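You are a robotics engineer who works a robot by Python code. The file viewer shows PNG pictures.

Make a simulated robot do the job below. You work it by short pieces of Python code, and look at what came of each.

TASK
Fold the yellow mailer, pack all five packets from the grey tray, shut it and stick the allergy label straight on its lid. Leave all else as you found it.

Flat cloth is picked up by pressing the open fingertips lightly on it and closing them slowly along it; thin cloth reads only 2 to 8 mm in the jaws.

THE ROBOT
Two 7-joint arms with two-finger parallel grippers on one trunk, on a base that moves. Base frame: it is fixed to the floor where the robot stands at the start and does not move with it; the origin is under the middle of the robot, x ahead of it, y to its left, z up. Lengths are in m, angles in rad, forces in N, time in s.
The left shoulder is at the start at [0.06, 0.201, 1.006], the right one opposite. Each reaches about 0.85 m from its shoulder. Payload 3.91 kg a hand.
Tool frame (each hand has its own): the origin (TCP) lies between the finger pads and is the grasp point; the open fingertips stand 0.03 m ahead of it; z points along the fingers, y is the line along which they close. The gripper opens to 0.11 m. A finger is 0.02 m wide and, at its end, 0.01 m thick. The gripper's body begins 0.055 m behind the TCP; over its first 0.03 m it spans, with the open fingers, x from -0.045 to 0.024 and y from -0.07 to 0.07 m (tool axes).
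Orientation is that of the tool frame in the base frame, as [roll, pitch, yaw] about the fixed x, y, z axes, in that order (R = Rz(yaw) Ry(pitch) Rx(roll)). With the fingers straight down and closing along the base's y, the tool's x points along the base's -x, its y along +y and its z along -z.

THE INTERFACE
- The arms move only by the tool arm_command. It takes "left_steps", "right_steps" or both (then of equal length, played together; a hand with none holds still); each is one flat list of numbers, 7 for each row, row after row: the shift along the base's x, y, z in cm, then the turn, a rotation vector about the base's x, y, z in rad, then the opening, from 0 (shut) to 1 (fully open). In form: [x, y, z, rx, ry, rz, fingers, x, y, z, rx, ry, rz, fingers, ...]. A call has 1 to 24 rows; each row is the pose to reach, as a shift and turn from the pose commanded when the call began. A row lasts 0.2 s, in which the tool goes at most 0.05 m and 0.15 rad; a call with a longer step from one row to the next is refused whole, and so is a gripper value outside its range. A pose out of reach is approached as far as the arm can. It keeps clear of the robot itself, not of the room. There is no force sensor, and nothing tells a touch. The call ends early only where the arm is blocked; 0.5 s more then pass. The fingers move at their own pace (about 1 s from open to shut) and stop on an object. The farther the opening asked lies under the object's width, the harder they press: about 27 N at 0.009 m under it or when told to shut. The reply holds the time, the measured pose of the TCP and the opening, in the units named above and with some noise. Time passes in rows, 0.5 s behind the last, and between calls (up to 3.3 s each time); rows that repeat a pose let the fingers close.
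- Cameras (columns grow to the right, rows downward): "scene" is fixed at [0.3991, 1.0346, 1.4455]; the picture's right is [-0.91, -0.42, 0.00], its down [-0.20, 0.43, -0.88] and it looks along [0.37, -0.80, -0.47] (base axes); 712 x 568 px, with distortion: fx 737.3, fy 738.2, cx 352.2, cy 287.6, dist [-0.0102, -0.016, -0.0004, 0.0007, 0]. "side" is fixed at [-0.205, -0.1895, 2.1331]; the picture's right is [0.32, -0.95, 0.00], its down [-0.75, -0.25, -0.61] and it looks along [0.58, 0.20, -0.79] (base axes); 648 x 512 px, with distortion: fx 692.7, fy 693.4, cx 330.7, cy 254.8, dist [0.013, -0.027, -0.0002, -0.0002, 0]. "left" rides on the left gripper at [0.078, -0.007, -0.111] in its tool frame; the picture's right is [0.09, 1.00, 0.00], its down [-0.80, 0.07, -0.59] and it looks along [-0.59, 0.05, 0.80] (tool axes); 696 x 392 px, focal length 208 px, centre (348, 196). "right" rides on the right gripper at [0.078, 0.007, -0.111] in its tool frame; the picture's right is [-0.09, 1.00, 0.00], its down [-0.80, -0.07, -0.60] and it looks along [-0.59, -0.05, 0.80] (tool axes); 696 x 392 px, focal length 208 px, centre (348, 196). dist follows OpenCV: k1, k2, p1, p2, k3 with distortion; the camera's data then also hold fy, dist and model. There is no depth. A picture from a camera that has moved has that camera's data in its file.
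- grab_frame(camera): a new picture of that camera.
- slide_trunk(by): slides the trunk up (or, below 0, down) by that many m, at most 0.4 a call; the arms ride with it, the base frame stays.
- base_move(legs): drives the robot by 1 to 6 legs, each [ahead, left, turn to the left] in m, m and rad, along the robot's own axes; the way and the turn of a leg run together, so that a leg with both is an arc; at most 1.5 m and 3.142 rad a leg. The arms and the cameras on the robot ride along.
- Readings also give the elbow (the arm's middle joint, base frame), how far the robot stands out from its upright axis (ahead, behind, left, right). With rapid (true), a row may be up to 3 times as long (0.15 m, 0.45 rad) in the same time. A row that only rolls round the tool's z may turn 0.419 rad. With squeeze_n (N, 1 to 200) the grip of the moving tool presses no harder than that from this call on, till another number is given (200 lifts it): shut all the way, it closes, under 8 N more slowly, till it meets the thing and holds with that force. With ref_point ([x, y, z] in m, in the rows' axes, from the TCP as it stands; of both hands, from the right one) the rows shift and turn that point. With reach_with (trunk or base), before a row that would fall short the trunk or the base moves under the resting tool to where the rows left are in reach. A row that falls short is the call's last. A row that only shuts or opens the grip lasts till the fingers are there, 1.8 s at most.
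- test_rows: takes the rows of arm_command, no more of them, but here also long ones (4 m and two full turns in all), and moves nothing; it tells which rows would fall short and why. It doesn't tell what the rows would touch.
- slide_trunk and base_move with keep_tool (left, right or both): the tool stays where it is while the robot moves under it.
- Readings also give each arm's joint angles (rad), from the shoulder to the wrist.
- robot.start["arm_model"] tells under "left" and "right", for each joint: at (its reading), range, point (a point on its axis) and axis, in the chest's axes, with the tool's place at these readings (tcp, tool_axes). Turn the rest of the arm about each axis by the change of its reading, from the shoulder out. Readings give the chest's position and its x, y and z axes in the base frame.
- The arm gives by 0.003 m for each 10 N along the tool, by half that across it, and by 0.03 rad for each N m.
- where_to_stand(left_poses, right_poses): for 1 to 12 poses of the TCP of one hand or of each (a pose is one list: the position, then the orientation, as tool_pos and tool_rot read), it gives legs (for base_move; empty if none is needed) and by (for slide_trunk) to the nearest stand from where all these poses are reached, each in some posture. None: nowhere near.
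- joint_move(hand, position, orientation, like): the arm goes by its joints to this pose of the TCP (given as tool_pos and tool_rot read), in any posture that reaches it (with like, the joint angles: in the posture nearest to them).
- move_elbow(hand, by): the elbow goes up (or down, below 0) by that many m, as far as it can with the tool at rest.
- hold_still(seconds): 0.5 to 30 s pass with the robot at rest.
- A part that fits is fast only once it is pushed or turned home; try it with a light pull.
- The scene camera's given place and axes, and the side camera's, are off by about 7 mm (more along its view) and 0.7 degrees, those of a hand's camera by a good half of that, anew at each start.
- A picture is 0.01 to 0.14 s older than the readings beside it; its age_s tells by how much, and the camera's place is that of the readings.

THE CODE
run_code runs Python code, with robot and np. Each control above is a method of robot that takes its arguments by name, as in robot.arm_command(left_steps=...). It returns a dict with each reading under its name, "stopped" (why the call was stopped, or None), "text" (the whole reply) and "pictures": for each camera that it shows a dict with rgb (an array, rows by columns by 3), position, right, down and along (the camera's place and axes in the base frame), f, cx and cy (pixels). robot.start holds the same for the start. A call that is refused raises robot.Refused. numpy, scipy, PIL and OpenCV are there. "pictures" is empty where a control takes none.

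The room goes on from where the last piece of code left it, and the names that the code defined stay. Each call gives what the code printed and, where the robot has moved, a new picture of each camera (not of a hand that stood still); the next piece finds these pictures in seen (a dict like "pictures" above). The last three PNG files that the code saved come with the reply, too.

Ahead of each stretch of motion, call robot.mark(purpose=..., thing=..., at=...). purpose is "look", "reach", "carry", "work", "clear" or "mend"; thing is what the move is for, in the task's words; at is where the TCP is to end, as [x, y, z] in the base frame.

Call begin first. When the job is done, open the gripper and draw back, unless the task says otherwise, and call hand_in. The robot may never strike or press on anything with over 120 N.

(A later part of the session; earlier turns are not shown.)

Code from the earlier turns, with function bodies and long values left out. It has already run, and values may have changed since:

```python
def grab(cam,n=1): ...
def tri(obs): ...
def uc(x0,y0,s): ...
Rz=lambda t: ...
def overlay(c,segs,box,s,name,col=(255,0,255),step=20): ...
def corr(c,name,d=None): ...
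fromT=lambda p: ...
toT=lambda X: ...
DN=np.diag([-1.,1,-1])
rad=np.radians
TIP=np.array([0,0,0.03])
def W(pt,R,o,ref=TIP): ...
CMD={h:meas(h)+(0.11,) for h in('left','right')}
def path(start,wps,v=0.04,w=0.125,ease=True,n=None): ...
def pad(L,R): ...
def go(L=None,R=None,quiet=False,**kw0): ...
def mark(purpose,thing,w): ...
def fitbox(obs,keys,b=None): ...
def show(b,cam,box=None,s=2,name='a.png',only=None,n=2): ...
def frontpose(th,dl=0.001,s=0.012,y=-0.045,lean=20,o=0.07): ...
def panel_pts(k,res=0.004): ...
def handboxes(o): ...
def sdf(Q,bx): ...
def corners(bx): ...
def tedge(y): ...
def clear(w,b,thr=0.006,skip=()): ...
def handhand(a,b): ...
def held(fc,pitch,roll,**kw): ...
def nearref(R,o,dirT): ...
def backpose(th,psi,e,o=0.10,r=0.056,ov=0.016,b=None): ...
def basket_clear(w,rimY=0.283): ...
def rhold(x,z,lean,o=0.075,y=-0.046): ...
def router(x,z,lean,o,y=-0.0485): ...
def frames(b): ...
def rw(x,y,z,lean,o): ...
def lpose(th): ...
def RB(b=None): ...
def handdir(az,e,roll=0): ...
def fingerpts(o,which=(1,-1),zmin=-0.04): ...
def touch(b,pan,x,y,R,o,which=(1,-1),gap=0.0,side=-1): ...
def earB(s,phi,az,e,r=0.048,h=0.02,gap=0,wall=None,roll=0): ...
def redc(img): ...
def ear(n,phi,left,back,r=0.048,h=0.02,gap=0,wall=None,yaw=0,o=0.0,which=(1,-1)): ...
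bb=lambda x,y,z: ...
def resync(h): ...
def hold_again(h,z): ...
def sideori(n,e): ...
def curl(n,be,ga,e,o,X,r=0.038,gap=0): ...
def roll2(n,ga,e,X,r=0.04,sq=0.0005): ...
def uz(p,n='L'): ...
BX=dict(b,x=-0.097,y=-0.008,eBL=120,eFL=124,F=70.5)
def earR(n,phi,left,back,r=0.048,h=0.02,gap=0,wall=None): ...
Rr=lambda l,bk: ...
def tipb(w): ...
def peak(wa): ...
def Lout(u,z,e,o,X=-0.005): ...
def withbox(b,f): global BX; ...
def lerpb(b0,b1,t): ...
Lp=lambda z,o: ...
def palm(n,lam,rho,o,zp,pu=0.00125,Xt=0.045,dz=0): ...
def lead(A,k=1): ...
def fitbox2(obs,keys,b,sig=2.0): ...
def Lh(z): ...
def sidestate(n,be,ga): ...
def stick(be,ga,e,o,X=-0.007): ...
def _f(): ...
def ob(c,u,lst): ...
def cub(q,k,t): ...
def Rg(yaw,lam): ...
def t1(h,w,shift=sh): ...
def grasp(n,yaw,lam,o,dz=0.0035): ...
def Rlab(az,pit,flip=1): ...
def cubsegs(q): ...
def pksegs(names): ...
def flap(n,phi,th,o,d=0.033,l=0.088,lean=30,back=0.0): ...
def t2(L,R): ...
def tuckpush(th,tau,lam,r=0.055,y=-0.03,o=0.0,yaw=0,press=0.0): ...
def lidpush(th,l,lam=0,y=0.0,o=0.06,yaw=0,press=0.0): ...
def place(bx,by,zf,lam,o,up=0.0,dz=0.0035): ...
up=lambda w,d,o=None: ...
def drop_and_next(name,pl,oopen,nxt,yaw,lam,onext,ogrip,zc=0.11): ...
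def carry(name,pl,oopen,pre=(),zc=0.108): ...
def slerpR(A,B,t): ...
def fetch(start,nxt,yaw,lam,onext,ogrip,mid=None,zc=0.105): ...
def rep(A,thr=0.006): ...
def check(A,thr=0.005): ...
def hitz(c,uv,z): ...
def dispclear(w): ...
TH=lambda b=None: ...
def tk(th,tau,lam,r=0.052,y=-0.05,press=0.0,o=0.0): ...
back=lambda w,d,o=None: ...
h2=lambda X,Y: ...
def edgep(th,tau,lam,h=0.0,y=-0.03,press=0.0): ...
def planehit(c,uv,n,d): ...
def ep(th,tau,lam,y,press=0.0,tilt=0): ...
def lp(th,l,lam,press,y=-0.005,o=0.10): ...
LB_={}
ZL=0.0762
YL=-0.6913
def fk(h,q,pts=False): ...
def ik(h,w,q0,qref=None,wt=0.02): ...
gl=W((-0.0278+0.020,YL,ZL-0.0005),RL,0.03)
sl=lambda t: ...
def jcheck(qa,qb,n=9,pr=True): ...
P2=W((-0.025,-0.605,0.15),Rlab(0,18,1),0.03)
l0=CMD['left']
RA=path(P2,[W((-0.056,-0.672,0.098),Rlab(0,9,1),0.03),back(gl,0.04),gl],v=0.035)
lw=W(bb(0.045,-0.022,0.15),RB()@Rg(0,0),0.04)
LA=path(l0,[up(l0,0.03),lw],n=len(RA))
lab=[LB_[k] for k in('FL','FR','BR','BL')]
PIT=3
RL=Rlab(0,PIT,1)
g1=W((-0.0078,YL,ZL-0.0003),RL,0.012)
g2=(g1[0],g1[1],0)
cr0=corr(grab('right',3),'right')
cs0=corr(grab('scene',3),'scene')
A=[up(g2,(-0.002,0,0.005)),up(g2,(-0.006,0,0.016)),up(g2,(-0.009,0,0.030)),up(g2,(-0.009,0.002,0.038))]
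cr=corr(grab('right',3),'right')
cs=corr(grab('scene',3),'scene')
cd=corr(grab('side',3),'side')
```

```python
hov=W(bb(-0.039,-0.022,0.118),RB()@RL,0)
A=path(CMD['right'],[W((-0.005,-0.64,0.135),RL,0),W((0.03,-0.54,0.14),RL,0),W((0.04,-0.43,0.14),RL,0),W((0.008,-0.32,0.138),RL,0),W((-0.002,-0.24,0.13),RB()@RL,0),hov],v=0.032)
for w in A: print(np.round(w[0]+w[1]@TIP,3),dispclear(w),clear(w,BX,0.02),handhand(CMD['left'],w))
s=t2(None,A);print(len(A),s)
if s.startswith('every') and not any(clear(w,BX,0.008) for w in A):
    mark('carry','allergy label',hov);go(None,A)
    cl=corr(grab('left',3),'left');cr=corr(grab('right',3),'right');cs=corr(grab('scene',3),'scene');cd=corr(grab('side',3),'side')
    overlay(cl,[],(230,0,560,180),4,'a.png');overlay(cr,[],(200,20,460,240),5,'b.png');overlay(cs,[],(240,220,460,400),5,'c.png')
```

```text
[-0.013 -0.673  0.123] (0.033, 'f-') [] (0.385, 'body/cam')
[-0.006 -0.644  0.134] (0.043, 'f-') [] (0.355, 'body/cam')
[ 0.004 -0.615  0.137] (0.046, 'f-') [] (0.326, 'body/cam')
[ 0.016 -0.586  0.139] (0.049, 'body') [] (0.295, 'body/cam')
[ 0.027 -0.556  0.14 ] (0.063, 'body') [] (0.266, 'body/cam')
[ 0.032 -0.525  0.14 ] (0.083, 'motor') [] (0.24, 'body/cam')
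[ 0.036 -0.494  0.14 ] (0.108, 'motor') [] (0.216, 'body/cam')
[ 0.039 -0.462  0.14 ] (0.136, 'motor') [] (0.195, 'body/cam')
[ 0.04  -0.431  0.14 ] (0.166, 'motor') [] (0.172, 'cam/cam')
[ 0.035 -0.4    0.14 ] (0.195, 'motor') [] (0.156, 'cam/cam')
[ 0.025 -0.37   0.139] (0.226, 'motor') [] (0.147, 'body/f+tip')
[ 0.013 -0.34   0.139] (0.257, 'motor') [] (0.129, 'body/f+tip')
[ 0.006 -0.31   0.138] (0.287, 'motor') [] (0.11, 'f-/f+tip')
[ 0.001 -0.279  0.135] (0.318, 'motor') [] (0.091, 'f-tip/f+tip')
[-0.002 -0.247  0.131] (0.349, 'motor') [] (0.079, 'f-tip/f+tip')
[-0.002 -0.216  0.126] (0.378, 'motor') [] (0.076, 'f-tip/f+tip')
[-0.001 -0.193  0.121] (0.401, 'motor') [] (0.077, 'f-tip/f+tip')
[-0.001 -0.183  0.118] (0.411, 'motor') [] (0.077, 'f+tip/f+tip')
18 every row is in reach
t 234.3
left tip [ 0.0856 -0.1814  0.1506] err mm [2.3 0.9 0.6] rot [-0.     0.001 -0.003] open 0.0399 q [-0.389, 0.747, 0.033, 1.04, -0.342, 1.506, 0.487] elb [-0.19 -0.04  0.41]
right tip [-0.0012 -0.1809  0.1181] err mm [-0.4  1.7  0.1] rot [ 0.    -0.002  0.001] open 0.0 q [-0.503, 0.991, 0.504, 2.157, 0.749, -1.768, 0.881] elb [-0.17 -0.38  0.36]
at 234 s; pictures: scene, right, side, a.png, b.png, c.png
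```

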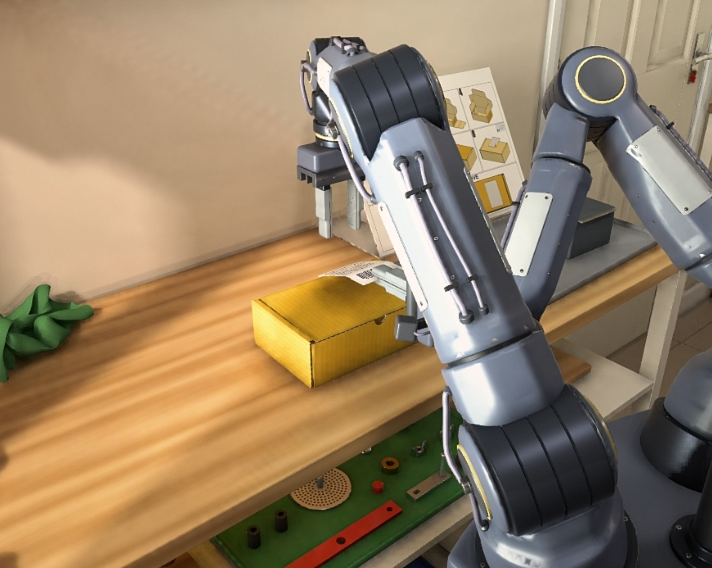

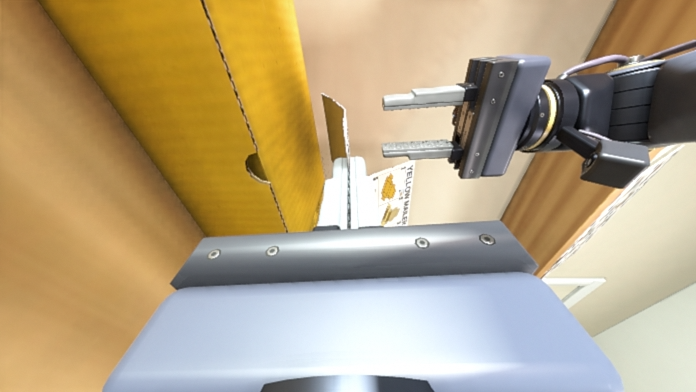

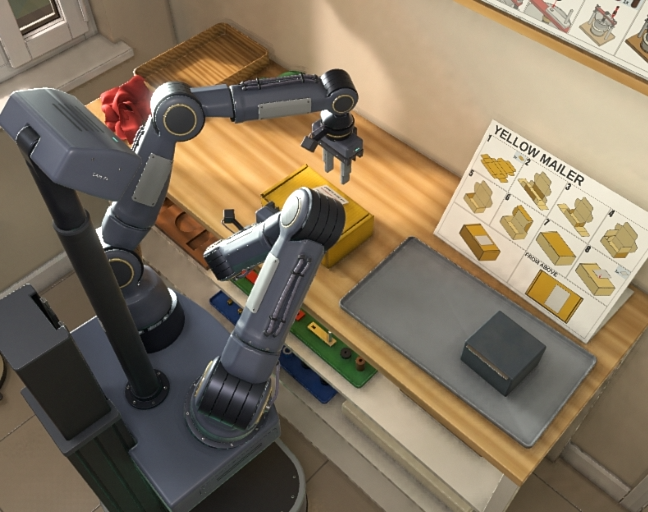

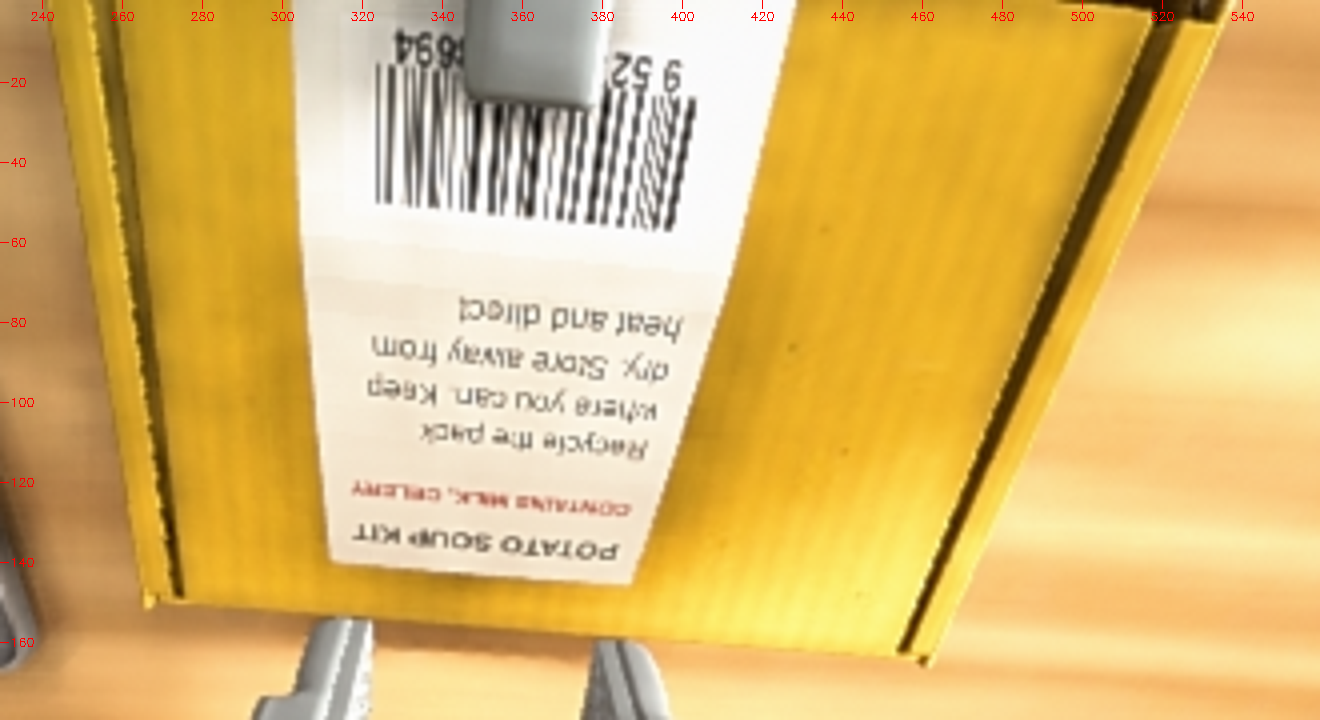

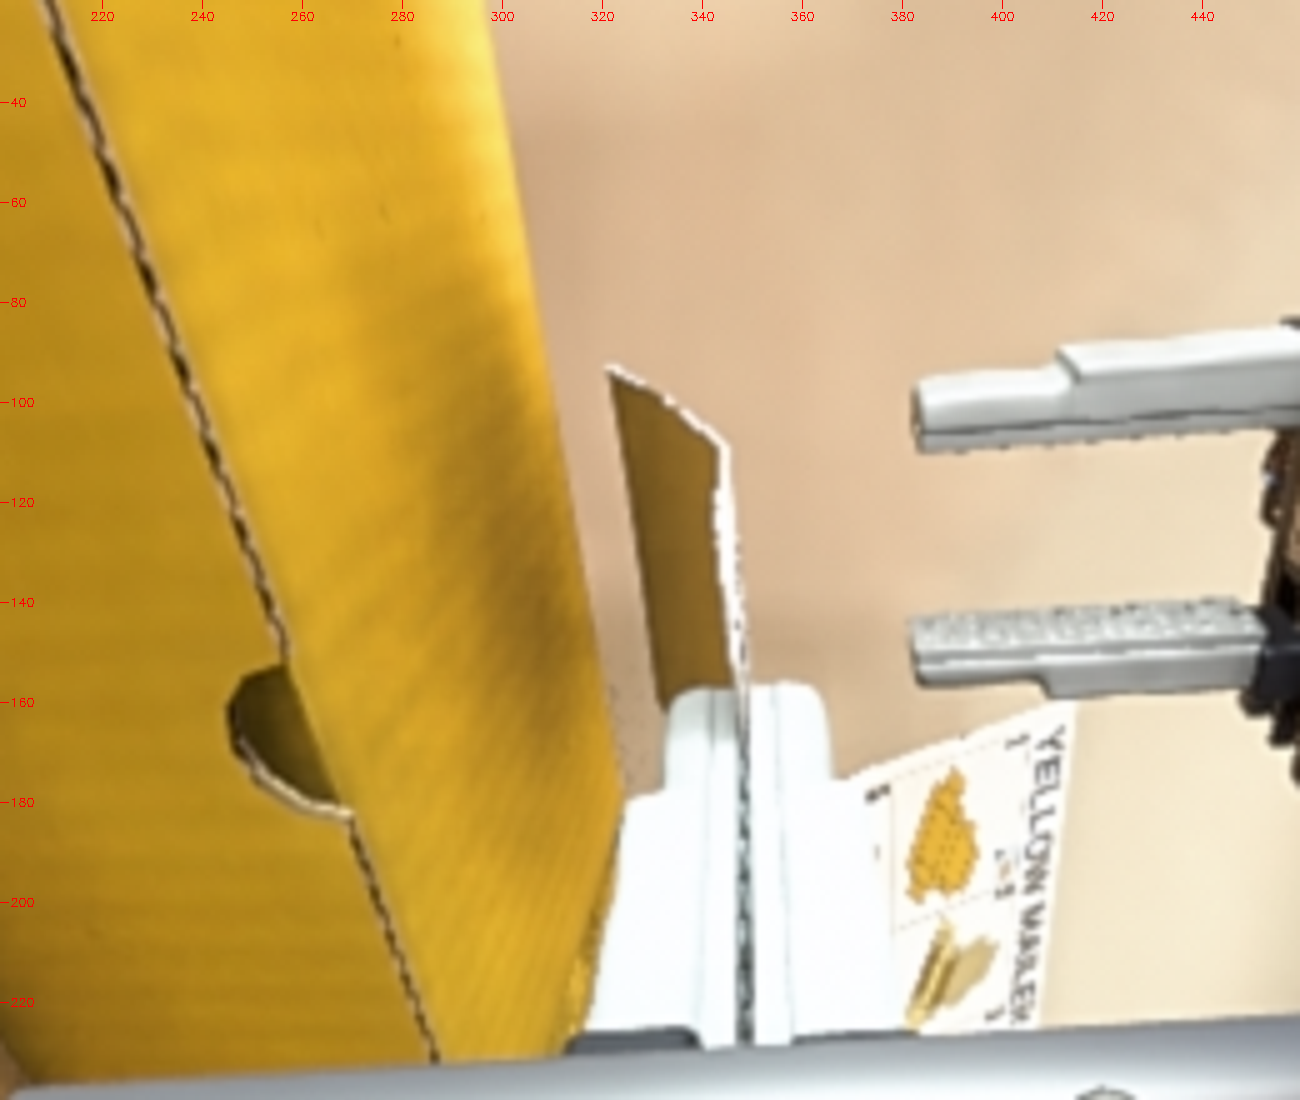

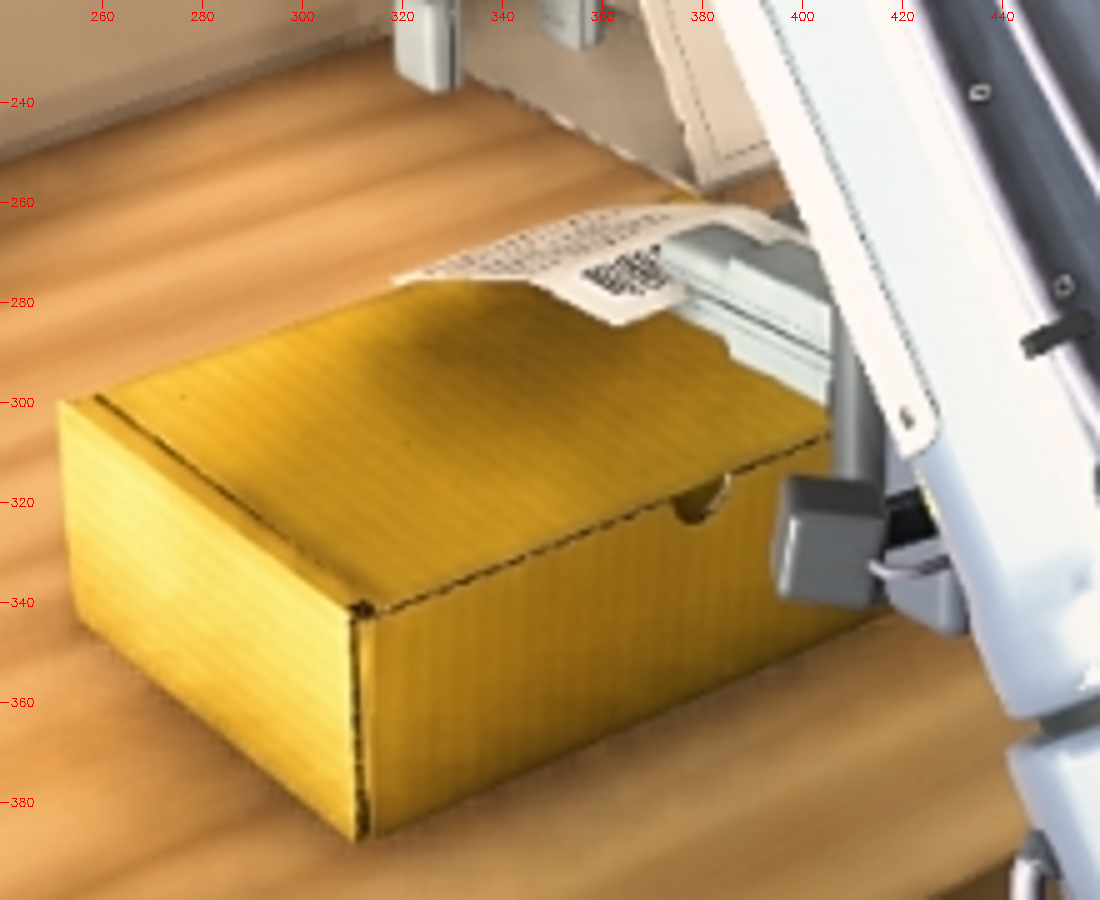

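```python
ul=uc(230,0,4);ur=uc(200,20,5)
X,e=tri([(cl,ul(632,584)),(cr,ur(607,368))]);FLc=toT(X);print('far left',FLc,e)
FRc=hitz(cl,ul(332,562),FLc[2]);print('far right',FRc,np.linalg.norm(FRc-FLc))
zl=0.0722
lBL,lBR,lFL,lR=[hitz(cl,ul(*p),zl) for p in((897,652),(186,601),(1149,20),(119,0))]
print('lid',lBL,lBR,lFL,lR)
yaw=lambda a,b:np.degrees(np.arctan2((b-a)[1],(b-a)[0]))
print('lid yaw',yaw(lBR,lBL)-90,yaw(lFL,lBL),yaw(lR,lBR))
nr=[hitz(cl,ul(*p),z) for p,z in(((292,0),0.1195),((302,240),0.117),((797,0),0.1195),((727,275),0.117))];print(nr)
print('label yaw',yaw(FRc,FLc)-90,yaw(nr[0],FRc),yaw(nr[2],FLc))
print('label centre y',(FLc[1]+FRc[1])/2,(nr[0][1]+nr[2][1])/2,'lid centre y',(lBL[1]+lBR[1])/2,'lid x',lBL[0],lFL[0],'finger',hitz(cl,ul(528,104),0.128))
```

```text
far left [ 0.089  -0.1422  0.0884] [np.float64(0.00026516624792836436), np.float64(0.00026516624792838843)]
far right [ 0.0899 -0.2182  0.0884] 0.0759114988646471
lid [ 0.1095 -0.0577  0.0722] [ 0.1113 -0.2614  0.0722] [-0.0263 -0.0613  0.0722] [-0.0125 -0.2595  0.0722]
lid yaw 0.50460785531196 1.5191682101250945 -0.8768704144133401
[array([-0.0101, -0.2182,  0.1195]), array([ 0.0203, -0.2182,  0.117 ]), array([-0.0165, -0.1426,  0.1195]), array([ 0.0192, -0.1431,  0.117 ])]
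label yaw 0.6231353733549554 0.015151051678646176 0.2177029302018147
label centre y -0.1801974753333606 -0.18041113819425028 lid centre y -0.15956715371604935 lid x 0.1094848054822877 -0.026340420008115047 finger [-0.0006 -0.1817  0.128 ]
at 234 s; pictures: none, as the robot has not moved
```

```python
h=CMD['right'];dy=-0.001
tp=lambda x,z,o=0:(h[0]+np.array([x+0.0006,dy,z-0.118]),h[1],o)
RA=[tp(0.004,0.111),tp(0.0072,0.103),tp(0.0058,0.095),tp(0.0047,0.089),tp(0.0045,0.0872)]
YC=-0.1803+dy
dab=lambda x,z:W((x-0.001,YC-0.0003,z),Rz(rad(0.4))@DN,0.04)
l0=CMD['left']
LA=[dab(0.082,0.14),dab(0.081,0.125),dab(0.08,0.108),dab(0.079,0.093),dab(0.079,0.083),dab(0.079,0.075),dab(0.079,0.070),dab(0.079,0.068)]
for l,r in zip(*pad(LA,RA)[:2]): print(np.round(r[0]+r[1]@TIP,4),clear(r,BX,0.008),handhand(l,r))
s=t2(*pad(LA,RA)[:2]);print(s)
if s.startswith('every'):
    mark('carry','allergy label',RA[-1]);go(LA,RA)
    cl=corr(grab('left',3),'left');cr=corr(grab('right',3),'right');cs=corr(grab('scene',3),'scene')
    overlay(cl,[],(100,0,696,260),2,'a.png');overlay(cr,[],(200,20,460,240),5,'b.png');overlay(cs,[],(240,220,460,400),5,'c.png')
```

```text
[ 0.0039 -0.1836  0.111 ] [] (0.07, 'f+tip/f+tip')
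[ 0.0071 -0.1836  0.103 ] [] (0.064, 'f-tip/f+tip')
[ 0.0057 -0.1836  0.095 ] [] (0.063, 'f-tip/f+tip')
[ 0.0046 -0.1836  0.089 ] ['F/f- 7.0', 'lid/f- 4.7', 'tuck/f- 4.7'] (0.064, 'f+tip/f+tip')
[ 0.0044 -0.1836  0.0872] ['F/f- 5.2', 'lid/f- 2.9', 'tuck/f- 2.9'] (0.064, 'f+tip/f+tip')
[ 0.0044 -0.1836  0.0872] ['F/f- 5.2', 'lid/f- 2.9', 'tuck/f- 2.9'] (0.064, 'f+/f+tip')
[ 0.0044 -0.1836  0.0872] ['F/f- 5.2', 'lid/f- 2.9', 'tuck/f- 2.9'] (0.064, 'cam/body')
[ 0.0044 -0.1836  0.0872] ['F/f- 5.2', 'lid/f- 2.9', 'tuck/f- 2.9'] (0.063, 'cam/body')
every row is in reach
t 236.0
left tip [ 0.0784 -0.1806  0.0709] err mm [0.4 1.  2.9] rot [-0.     0.001 -0.007] open 0.0399 q [-0.353, 0.775, 0.016, 1.241, -0.354, 1.272, 0.518] elb [-0.18 -0.03  0.4 ]
right tip [ 0.0044 -0.1837  0.0871] err mm [ 0.  -0.1 -0.1] rot [ 0.001 -0.002  0.003] open 0.0 q [-0.492, 1.082, 0.447, 2.138, 0.686, -1.791, 0.941] elb [-0.15 -0.36  0.34]
at 236 s; pictures: scene, right, left, side, a.png, b.png, c.png
```

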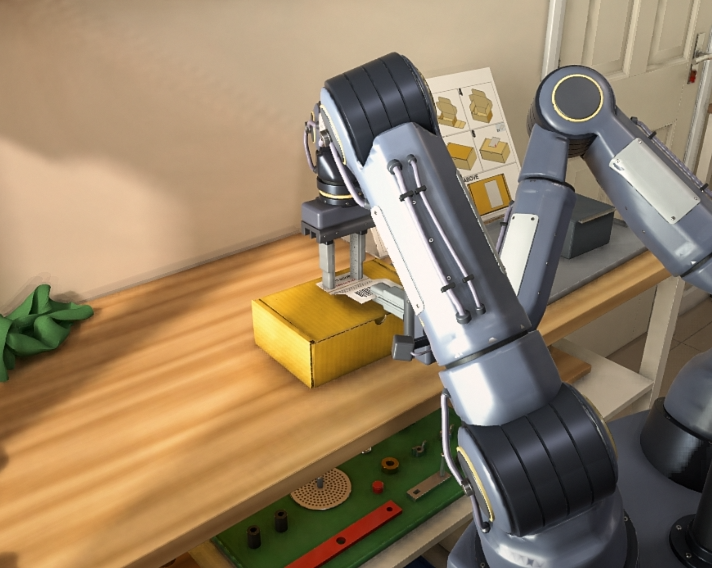

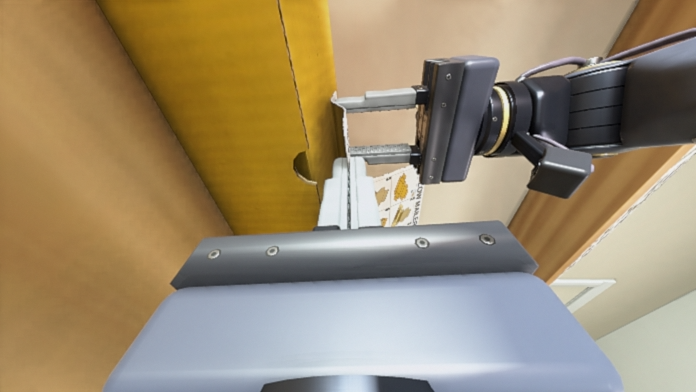

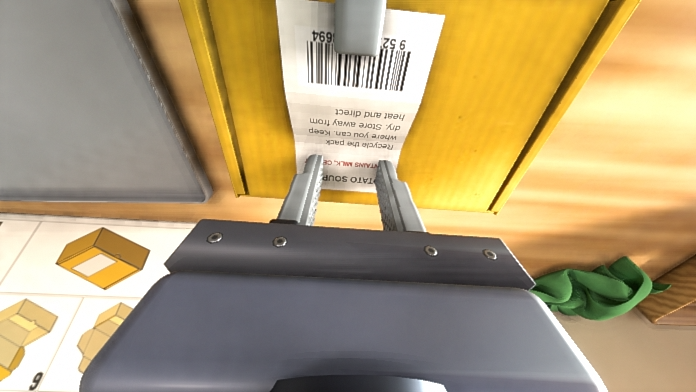

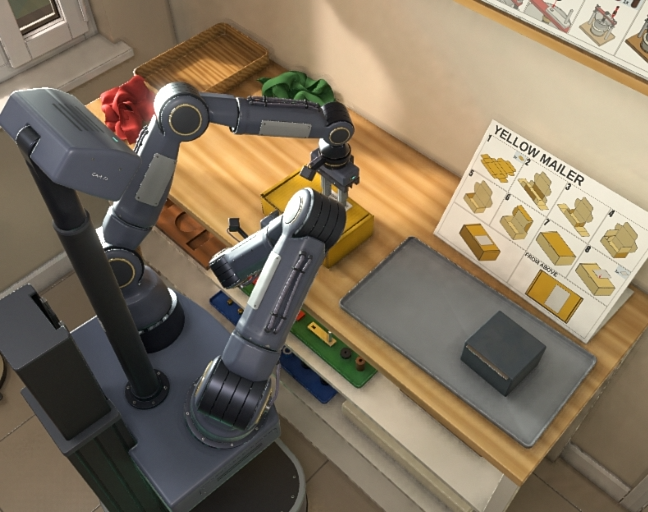

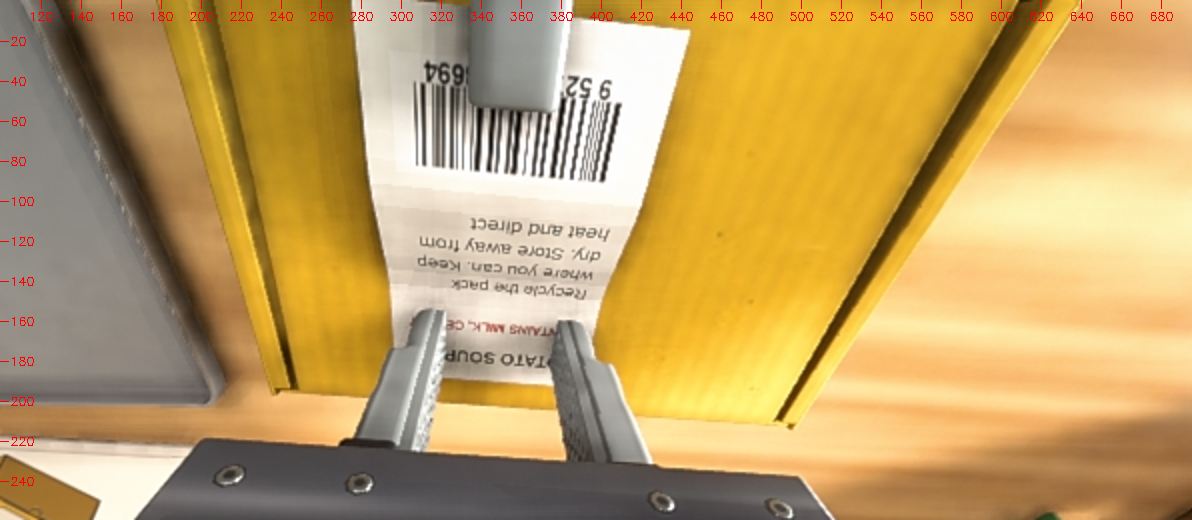

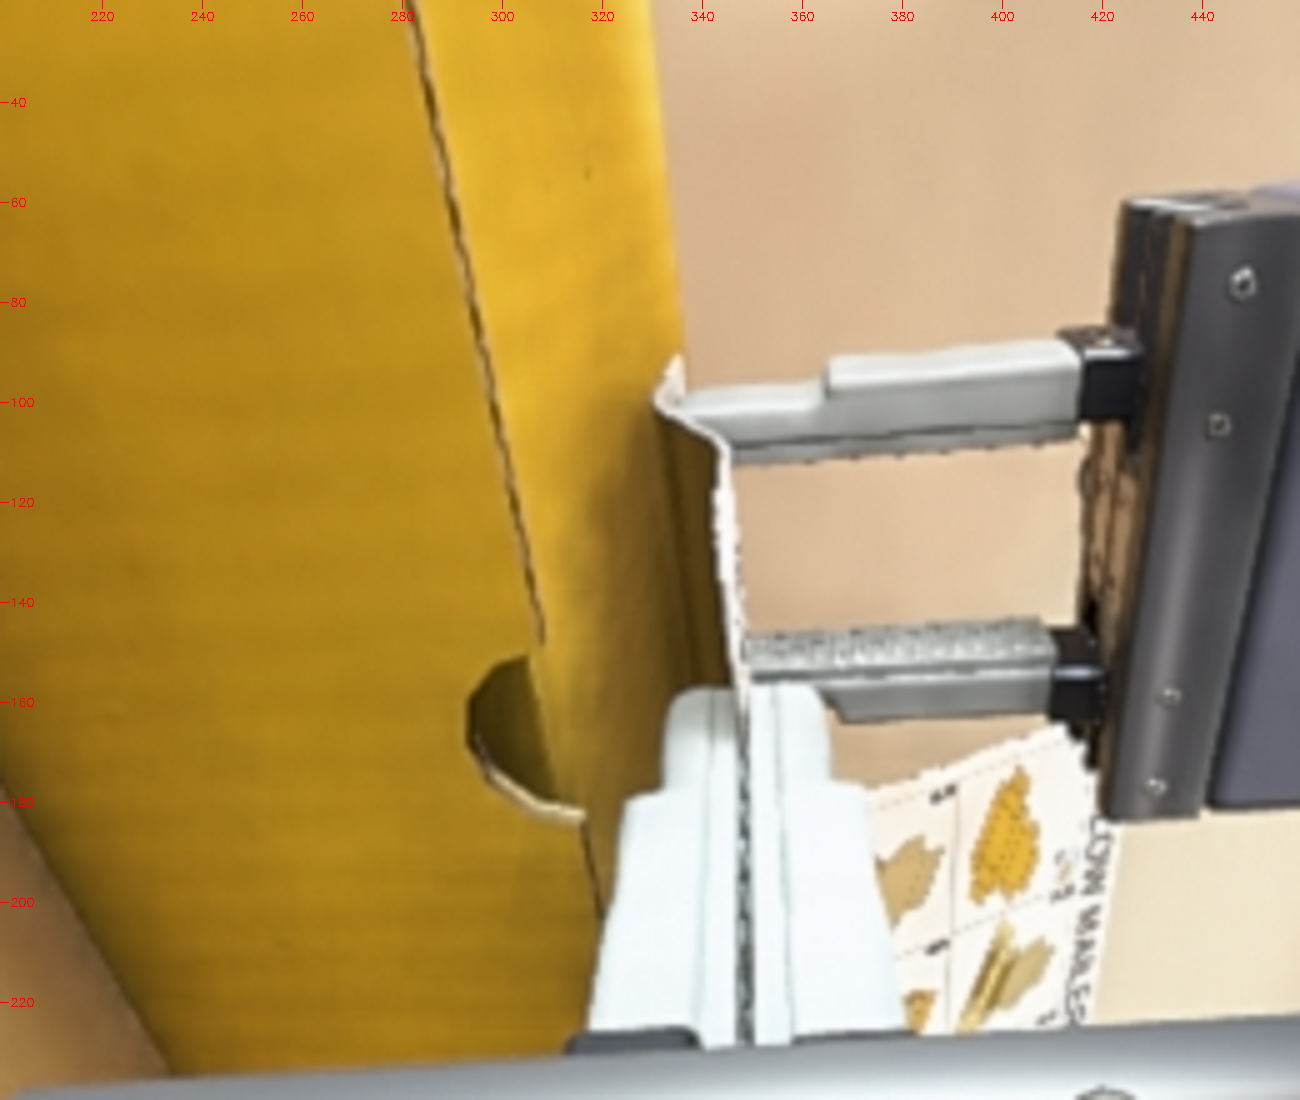

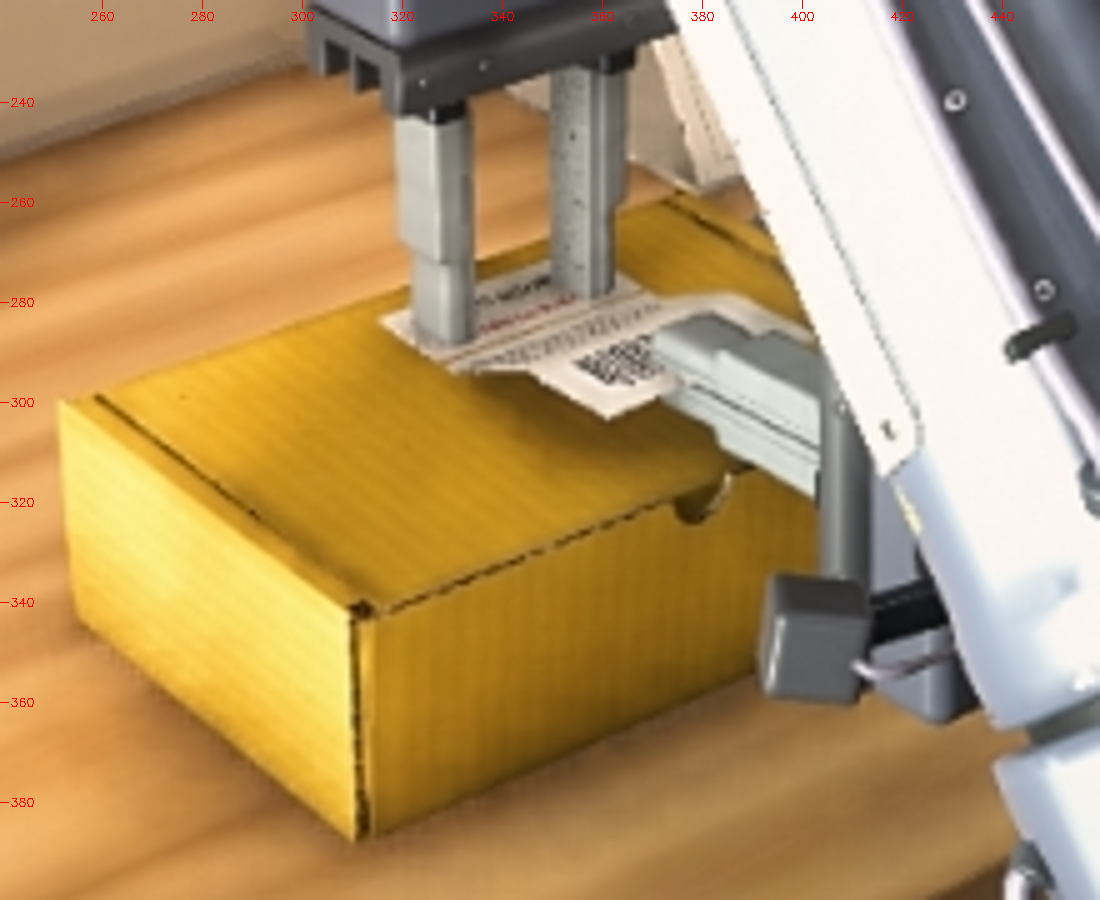

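```python
r0=CMD['right'];r1=up(r0,0.003);r2=(r1[0],r1[1],0.007)
park=W((-0.025,-0.36,0.19),Rlab(0,25,1),0.08)
RA=[r1,r2,up(r2,(-0.012,0,0)),up(r2,(-0.032,0,0.001))]
RA+=path(RA[-1],[W((-0.045,-0.215,0.115),Rlab(0,8,1),0.012),park],v=0.035)
for w in RA: print(np.round(w[0]+w[1]@TIP,3),round(w[2],3),clear(w,BX,0.008),handhand(CMD['left'],w))
s=t2(None,RA);print(s)
if s.startswith('every'):
    mark('clear','allergy label',park);go(None,RA)
    cl=corr(grab('left',3),'left');cs=corr(grab('scene',3),'scene')
    overlay(cl,[],(100,0,696,260),2,'a.png');overlay(cs,[],(240,220,460,400),5,'c.png')
```

```text
[ 0.004 -0.184  0.09 ] 0 ['lid/f- 5.8', 'tuck/f- 5.9'] (0.061, 'cam/body')
[ 0.004 -0.184  0.09 ] 0.007 ['F/f- 4.7', 'lid/f- 2.3', 'tuck/f- 2.4'] (0.061, 'cam/body')
[-0.008 -0.184  0.09 ] 0.007 ['F/f- 4.1', 'lid/f-tip 4.9', 'tuck/f-tip 5.8'] (0.07, 'cam/body')
[-0.028 -0.184  0.091] 0.007 ['lid/f-tip 6.3', 'tuck/f-tip 6.3'] (0.087, 'cam/body')
[-0.038 -0.197  0.102] 0.009 [] (0.081, 'cam/f+')
[-0.045 -0.22   0.118] 0.015 [] (0.064, 'cam/f+tip')
[-0.045 -0.245  0.134] 0.027 [] (0.052, 'cam/f+tip')
[-0.044 -0.271  0.149] 0.04 [] (0.06, 'cam/f+tip')
[-0.041 -0.298  0.163] 0.053 [] (0.084, 'cam/f+tip')
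[-0.036 -0.327  0.176] 0.066 [] (0.105, 'body/f+tip')
[-0.029 -0.349  0.186] 0.076 [] (0.114, 'cam/cam')
[-0.025 -0.36   0.19 ] 0.08 [] (0.114, 'cam/cam')
every row is in reach
t 239.6
left tip [ 0.0785 -0.1808  0.0708] err mm [0.5 0.8 2.8] rot [ 0.001  0.002 -0.007] open 0.0399 q [-0.351, 0.78, 0.016, 1.236, -0.353, 1.276, 0.517] elb [-0.18 -0.03  0.4 ]
right tip [-0.0259 -0.3587  0.1914] err mm [-0.9  1.3  1.4] rot [-0.    -0.    -0.002] open 0.0798 q [-0.18, 0.007, 0.45, 2.391, 1.246, -0.735, 0.407] elb [-0.42 -0.55  0.46]
at 240 s; pictures: scene, right, side, a.png, c.png
```

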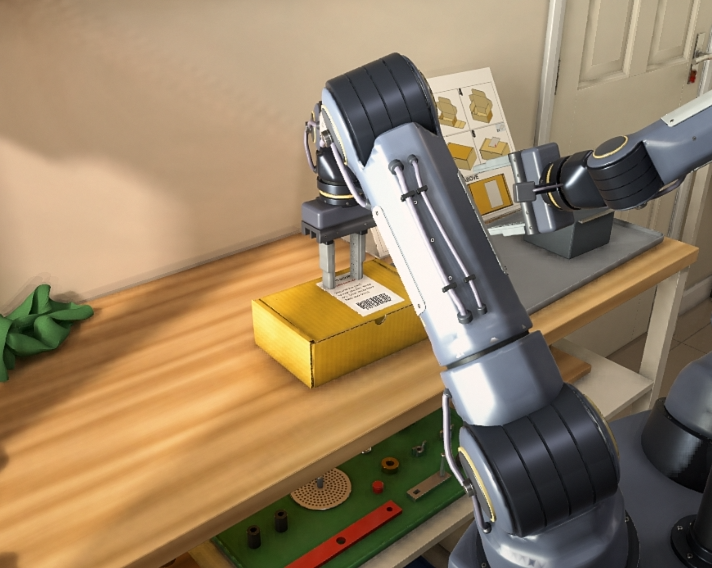

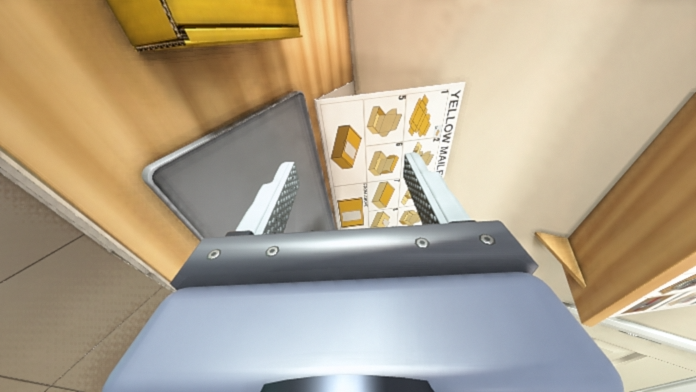

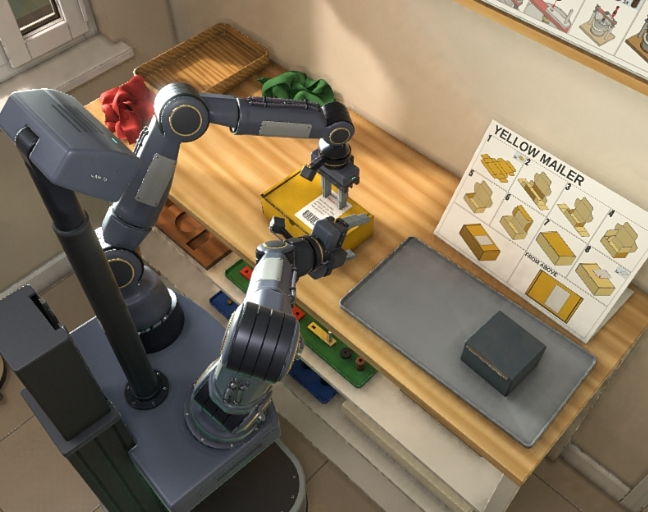

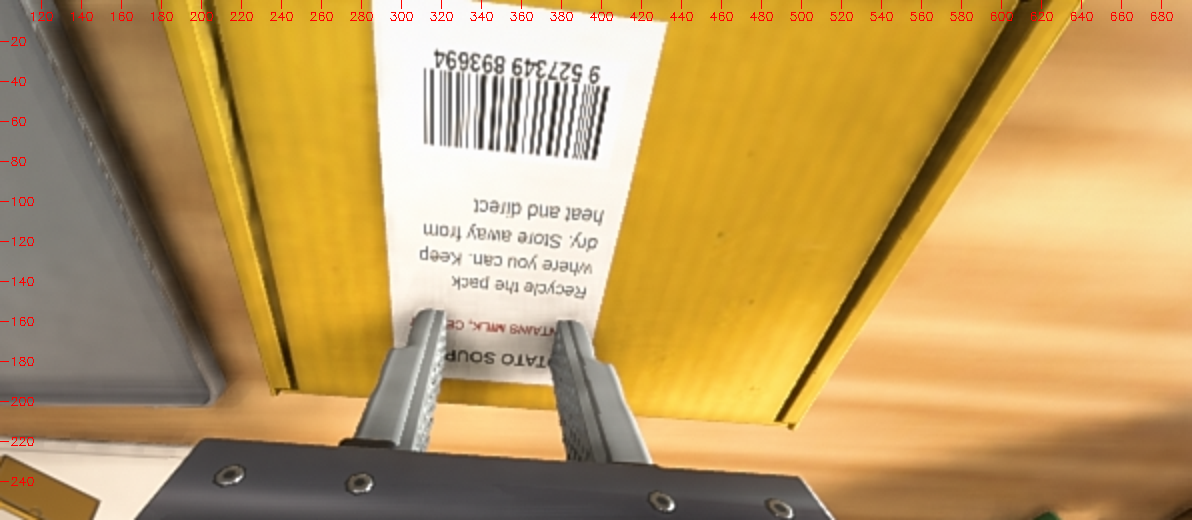

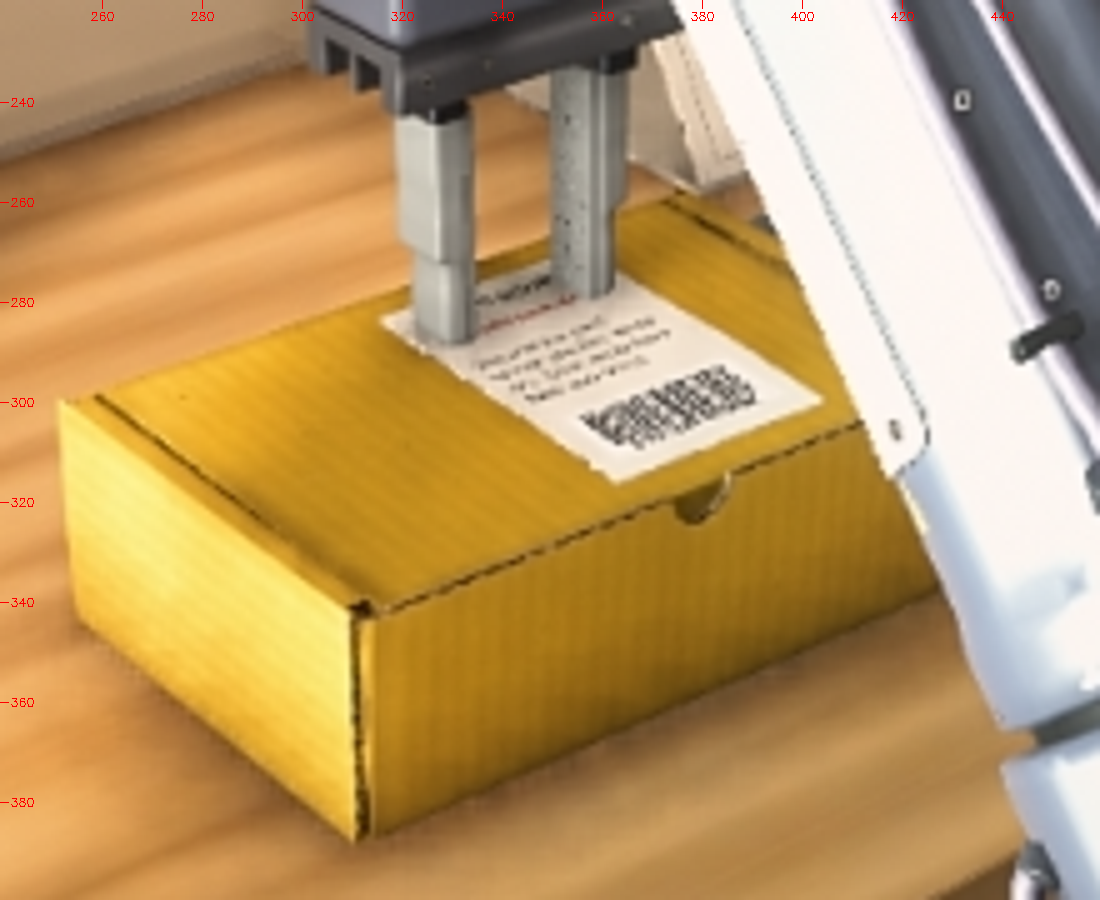

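```python
A=[dab(0.079,0.066),dab(0.079,0.066),dab(0.078,0.077),dab(0.060,0.081),dab(0.042,0.077),dab(0.041,0.069),dab(0.041,0.0652)]
mark('work','allergy label',A[-1]);go(A,None)
cl=corr(grab('left',3),'left');cs=corr(grab('scene',3),'scene')
overlay(cl,[],(100,0,696,260),2,'a.png');overlay(cs,[],(240,220,460,400),5,'c.png')
```

```text
t 241.4
left tip [ 0.0388 -0.1807  0.0711] err mm [-1.2  0.9  5.9] rot [-0.001 -0.001 -0.006] open 0.0398 q [-0.38, 0.686, 0.012, 1.412, -0.356, 1.203, 0.572] elb [-0.21 -0.02  0.42]
right tip [-0.0263 -0.3584  0.1917] err mm [-1.3  1.6  1.7] rot [-0.    -0.001 -0.002] open 0.0798 q [-0.18, 0.007, 0.45, 2.391, 1.246, -0.737, 0.408] elb [-0.42 -0.55  0.46]
at 241 s; pictures: scene, left, side, a.png, c.png
```

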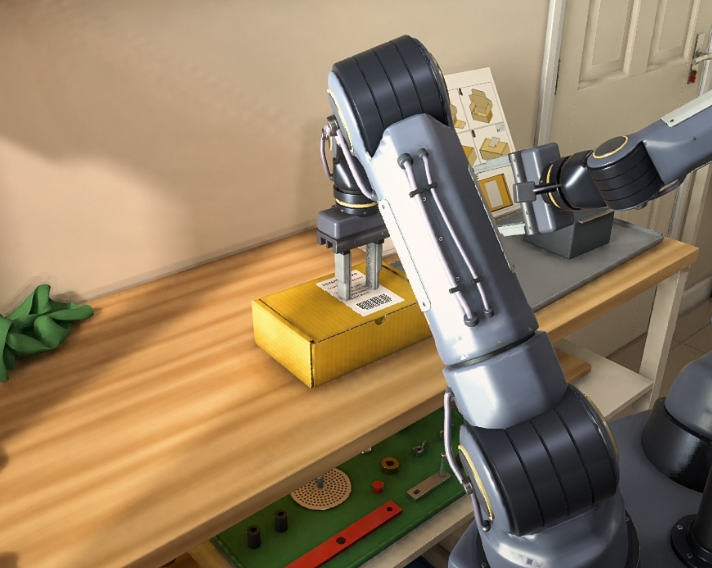

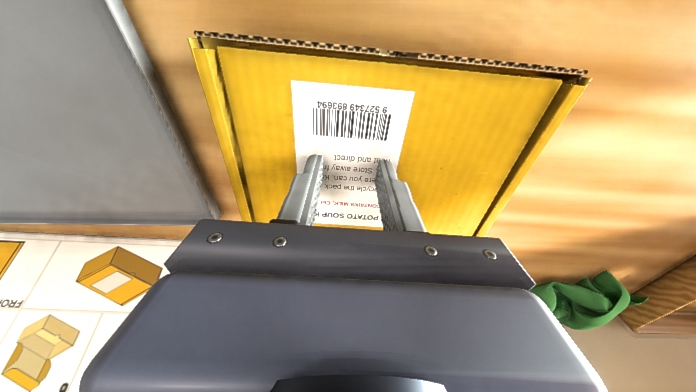

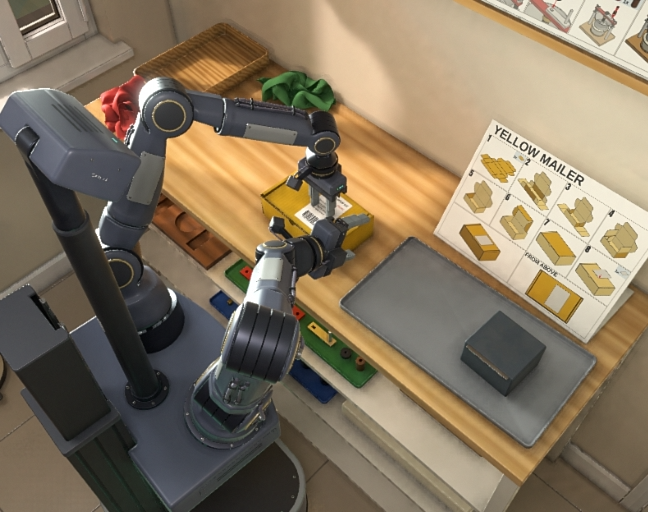

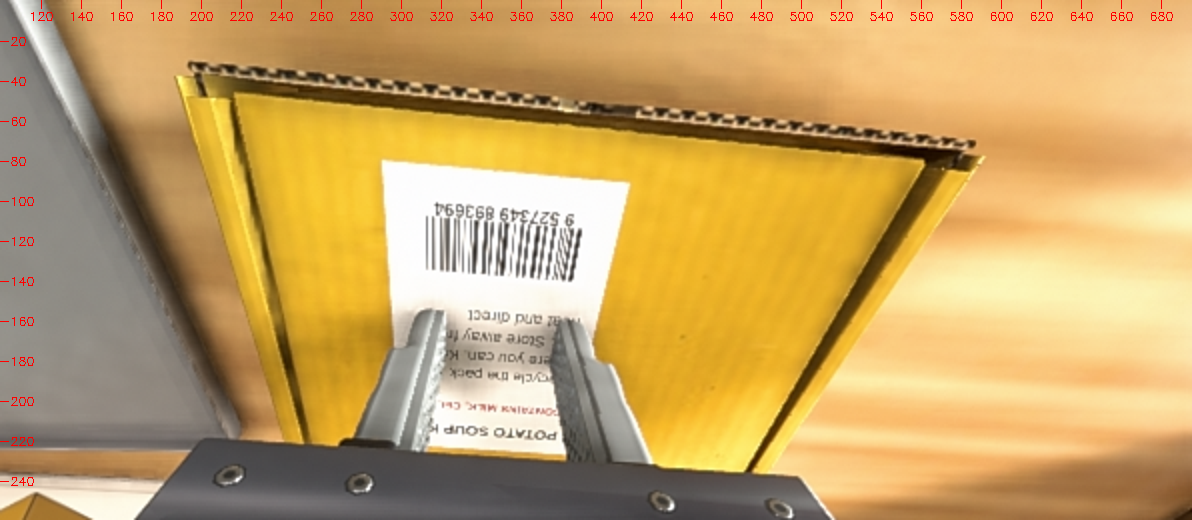

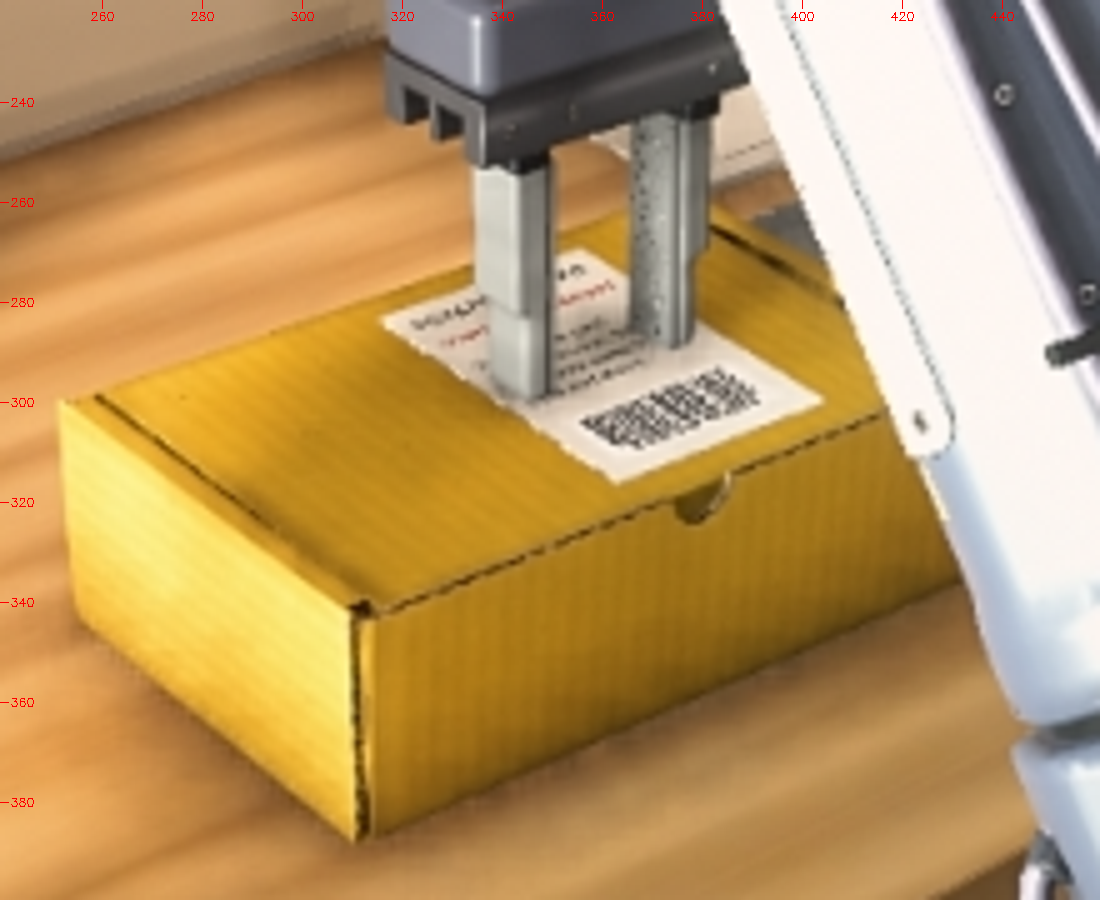

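```python
A=[dab(0.040,0.077),dab(0.022,0.081),dab(0.005,0.077),dab(0.004,0.069),dab(0.004,0.0655),dab(0.004,0.0655)]
mark('work','allergy label',A[-1])
if go(A,None):
    l0=CMD['left'];pk=W((0.0,-0.02,0.22),Rz(rad(0.4))@DN,0.08)
    B=path(l0,[up(l0,0.035),W((0.002,-0.13,0.17),l0[1],0.06),pk])
    mark('clear','yellow mailer',pk);go(B,None)
cl=corr(grab('left',4),'left');cs=corr(grab('scene',4),'scene');cd=corr(grab('side',4),'side')
overlay(cl,[],(60,30,420,230),4,'a.png');overlay(cd,[],(240,140,400,290),6,'b.png');overlay(cs,[],(240,220,460,400),5,'c.png')
```

```text
t 242.8
left tip [ 0.0037 -0.1812  0.069 ] err mm [0.7 0.4 3.5] rot [-0.001 -0.002  0.001] open 0.0398 q [-0.394, 0.604, 0.04, 1.566, -0.375, 1.148, 0.644] elb [-0.23 -0.01  0.43]
right tip [-0.0261 -0.3588  0.1914] err mm [-1.1  1.2  1.4] rot [-0.    -0.    -0.002] open 0.0798 q [-0.18, 0.009, 0.45, 2.391, 1.243, -0.737, 0.41] elb [-0.42 -0.55  0.46]
t 245.7
left tip [-0.0011 -0.0203  0.2208] err mm [-1.1 -0.3  0.8] rot [ 0.002 -0.002  0.001] open 0.08 q [-0.22, 0.3, -0.012, 1.349, -0.342, 1.567, 0.253] elb [-0.31  0.06  0.46]
right tip [-0.0258 -0.3584  0.1913] err mm [-0.8  1.6  1.3] rot [-0.001 -0.    -0.002] open 0.0798 q [-0.18, 0.007, 0.45, 2.391, 1.244, -0.737, 0.408] elb [-0.42 -0.55  0.46]
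at 246 s; pictures: scene, left, side, a.png, b.png, c.png
```

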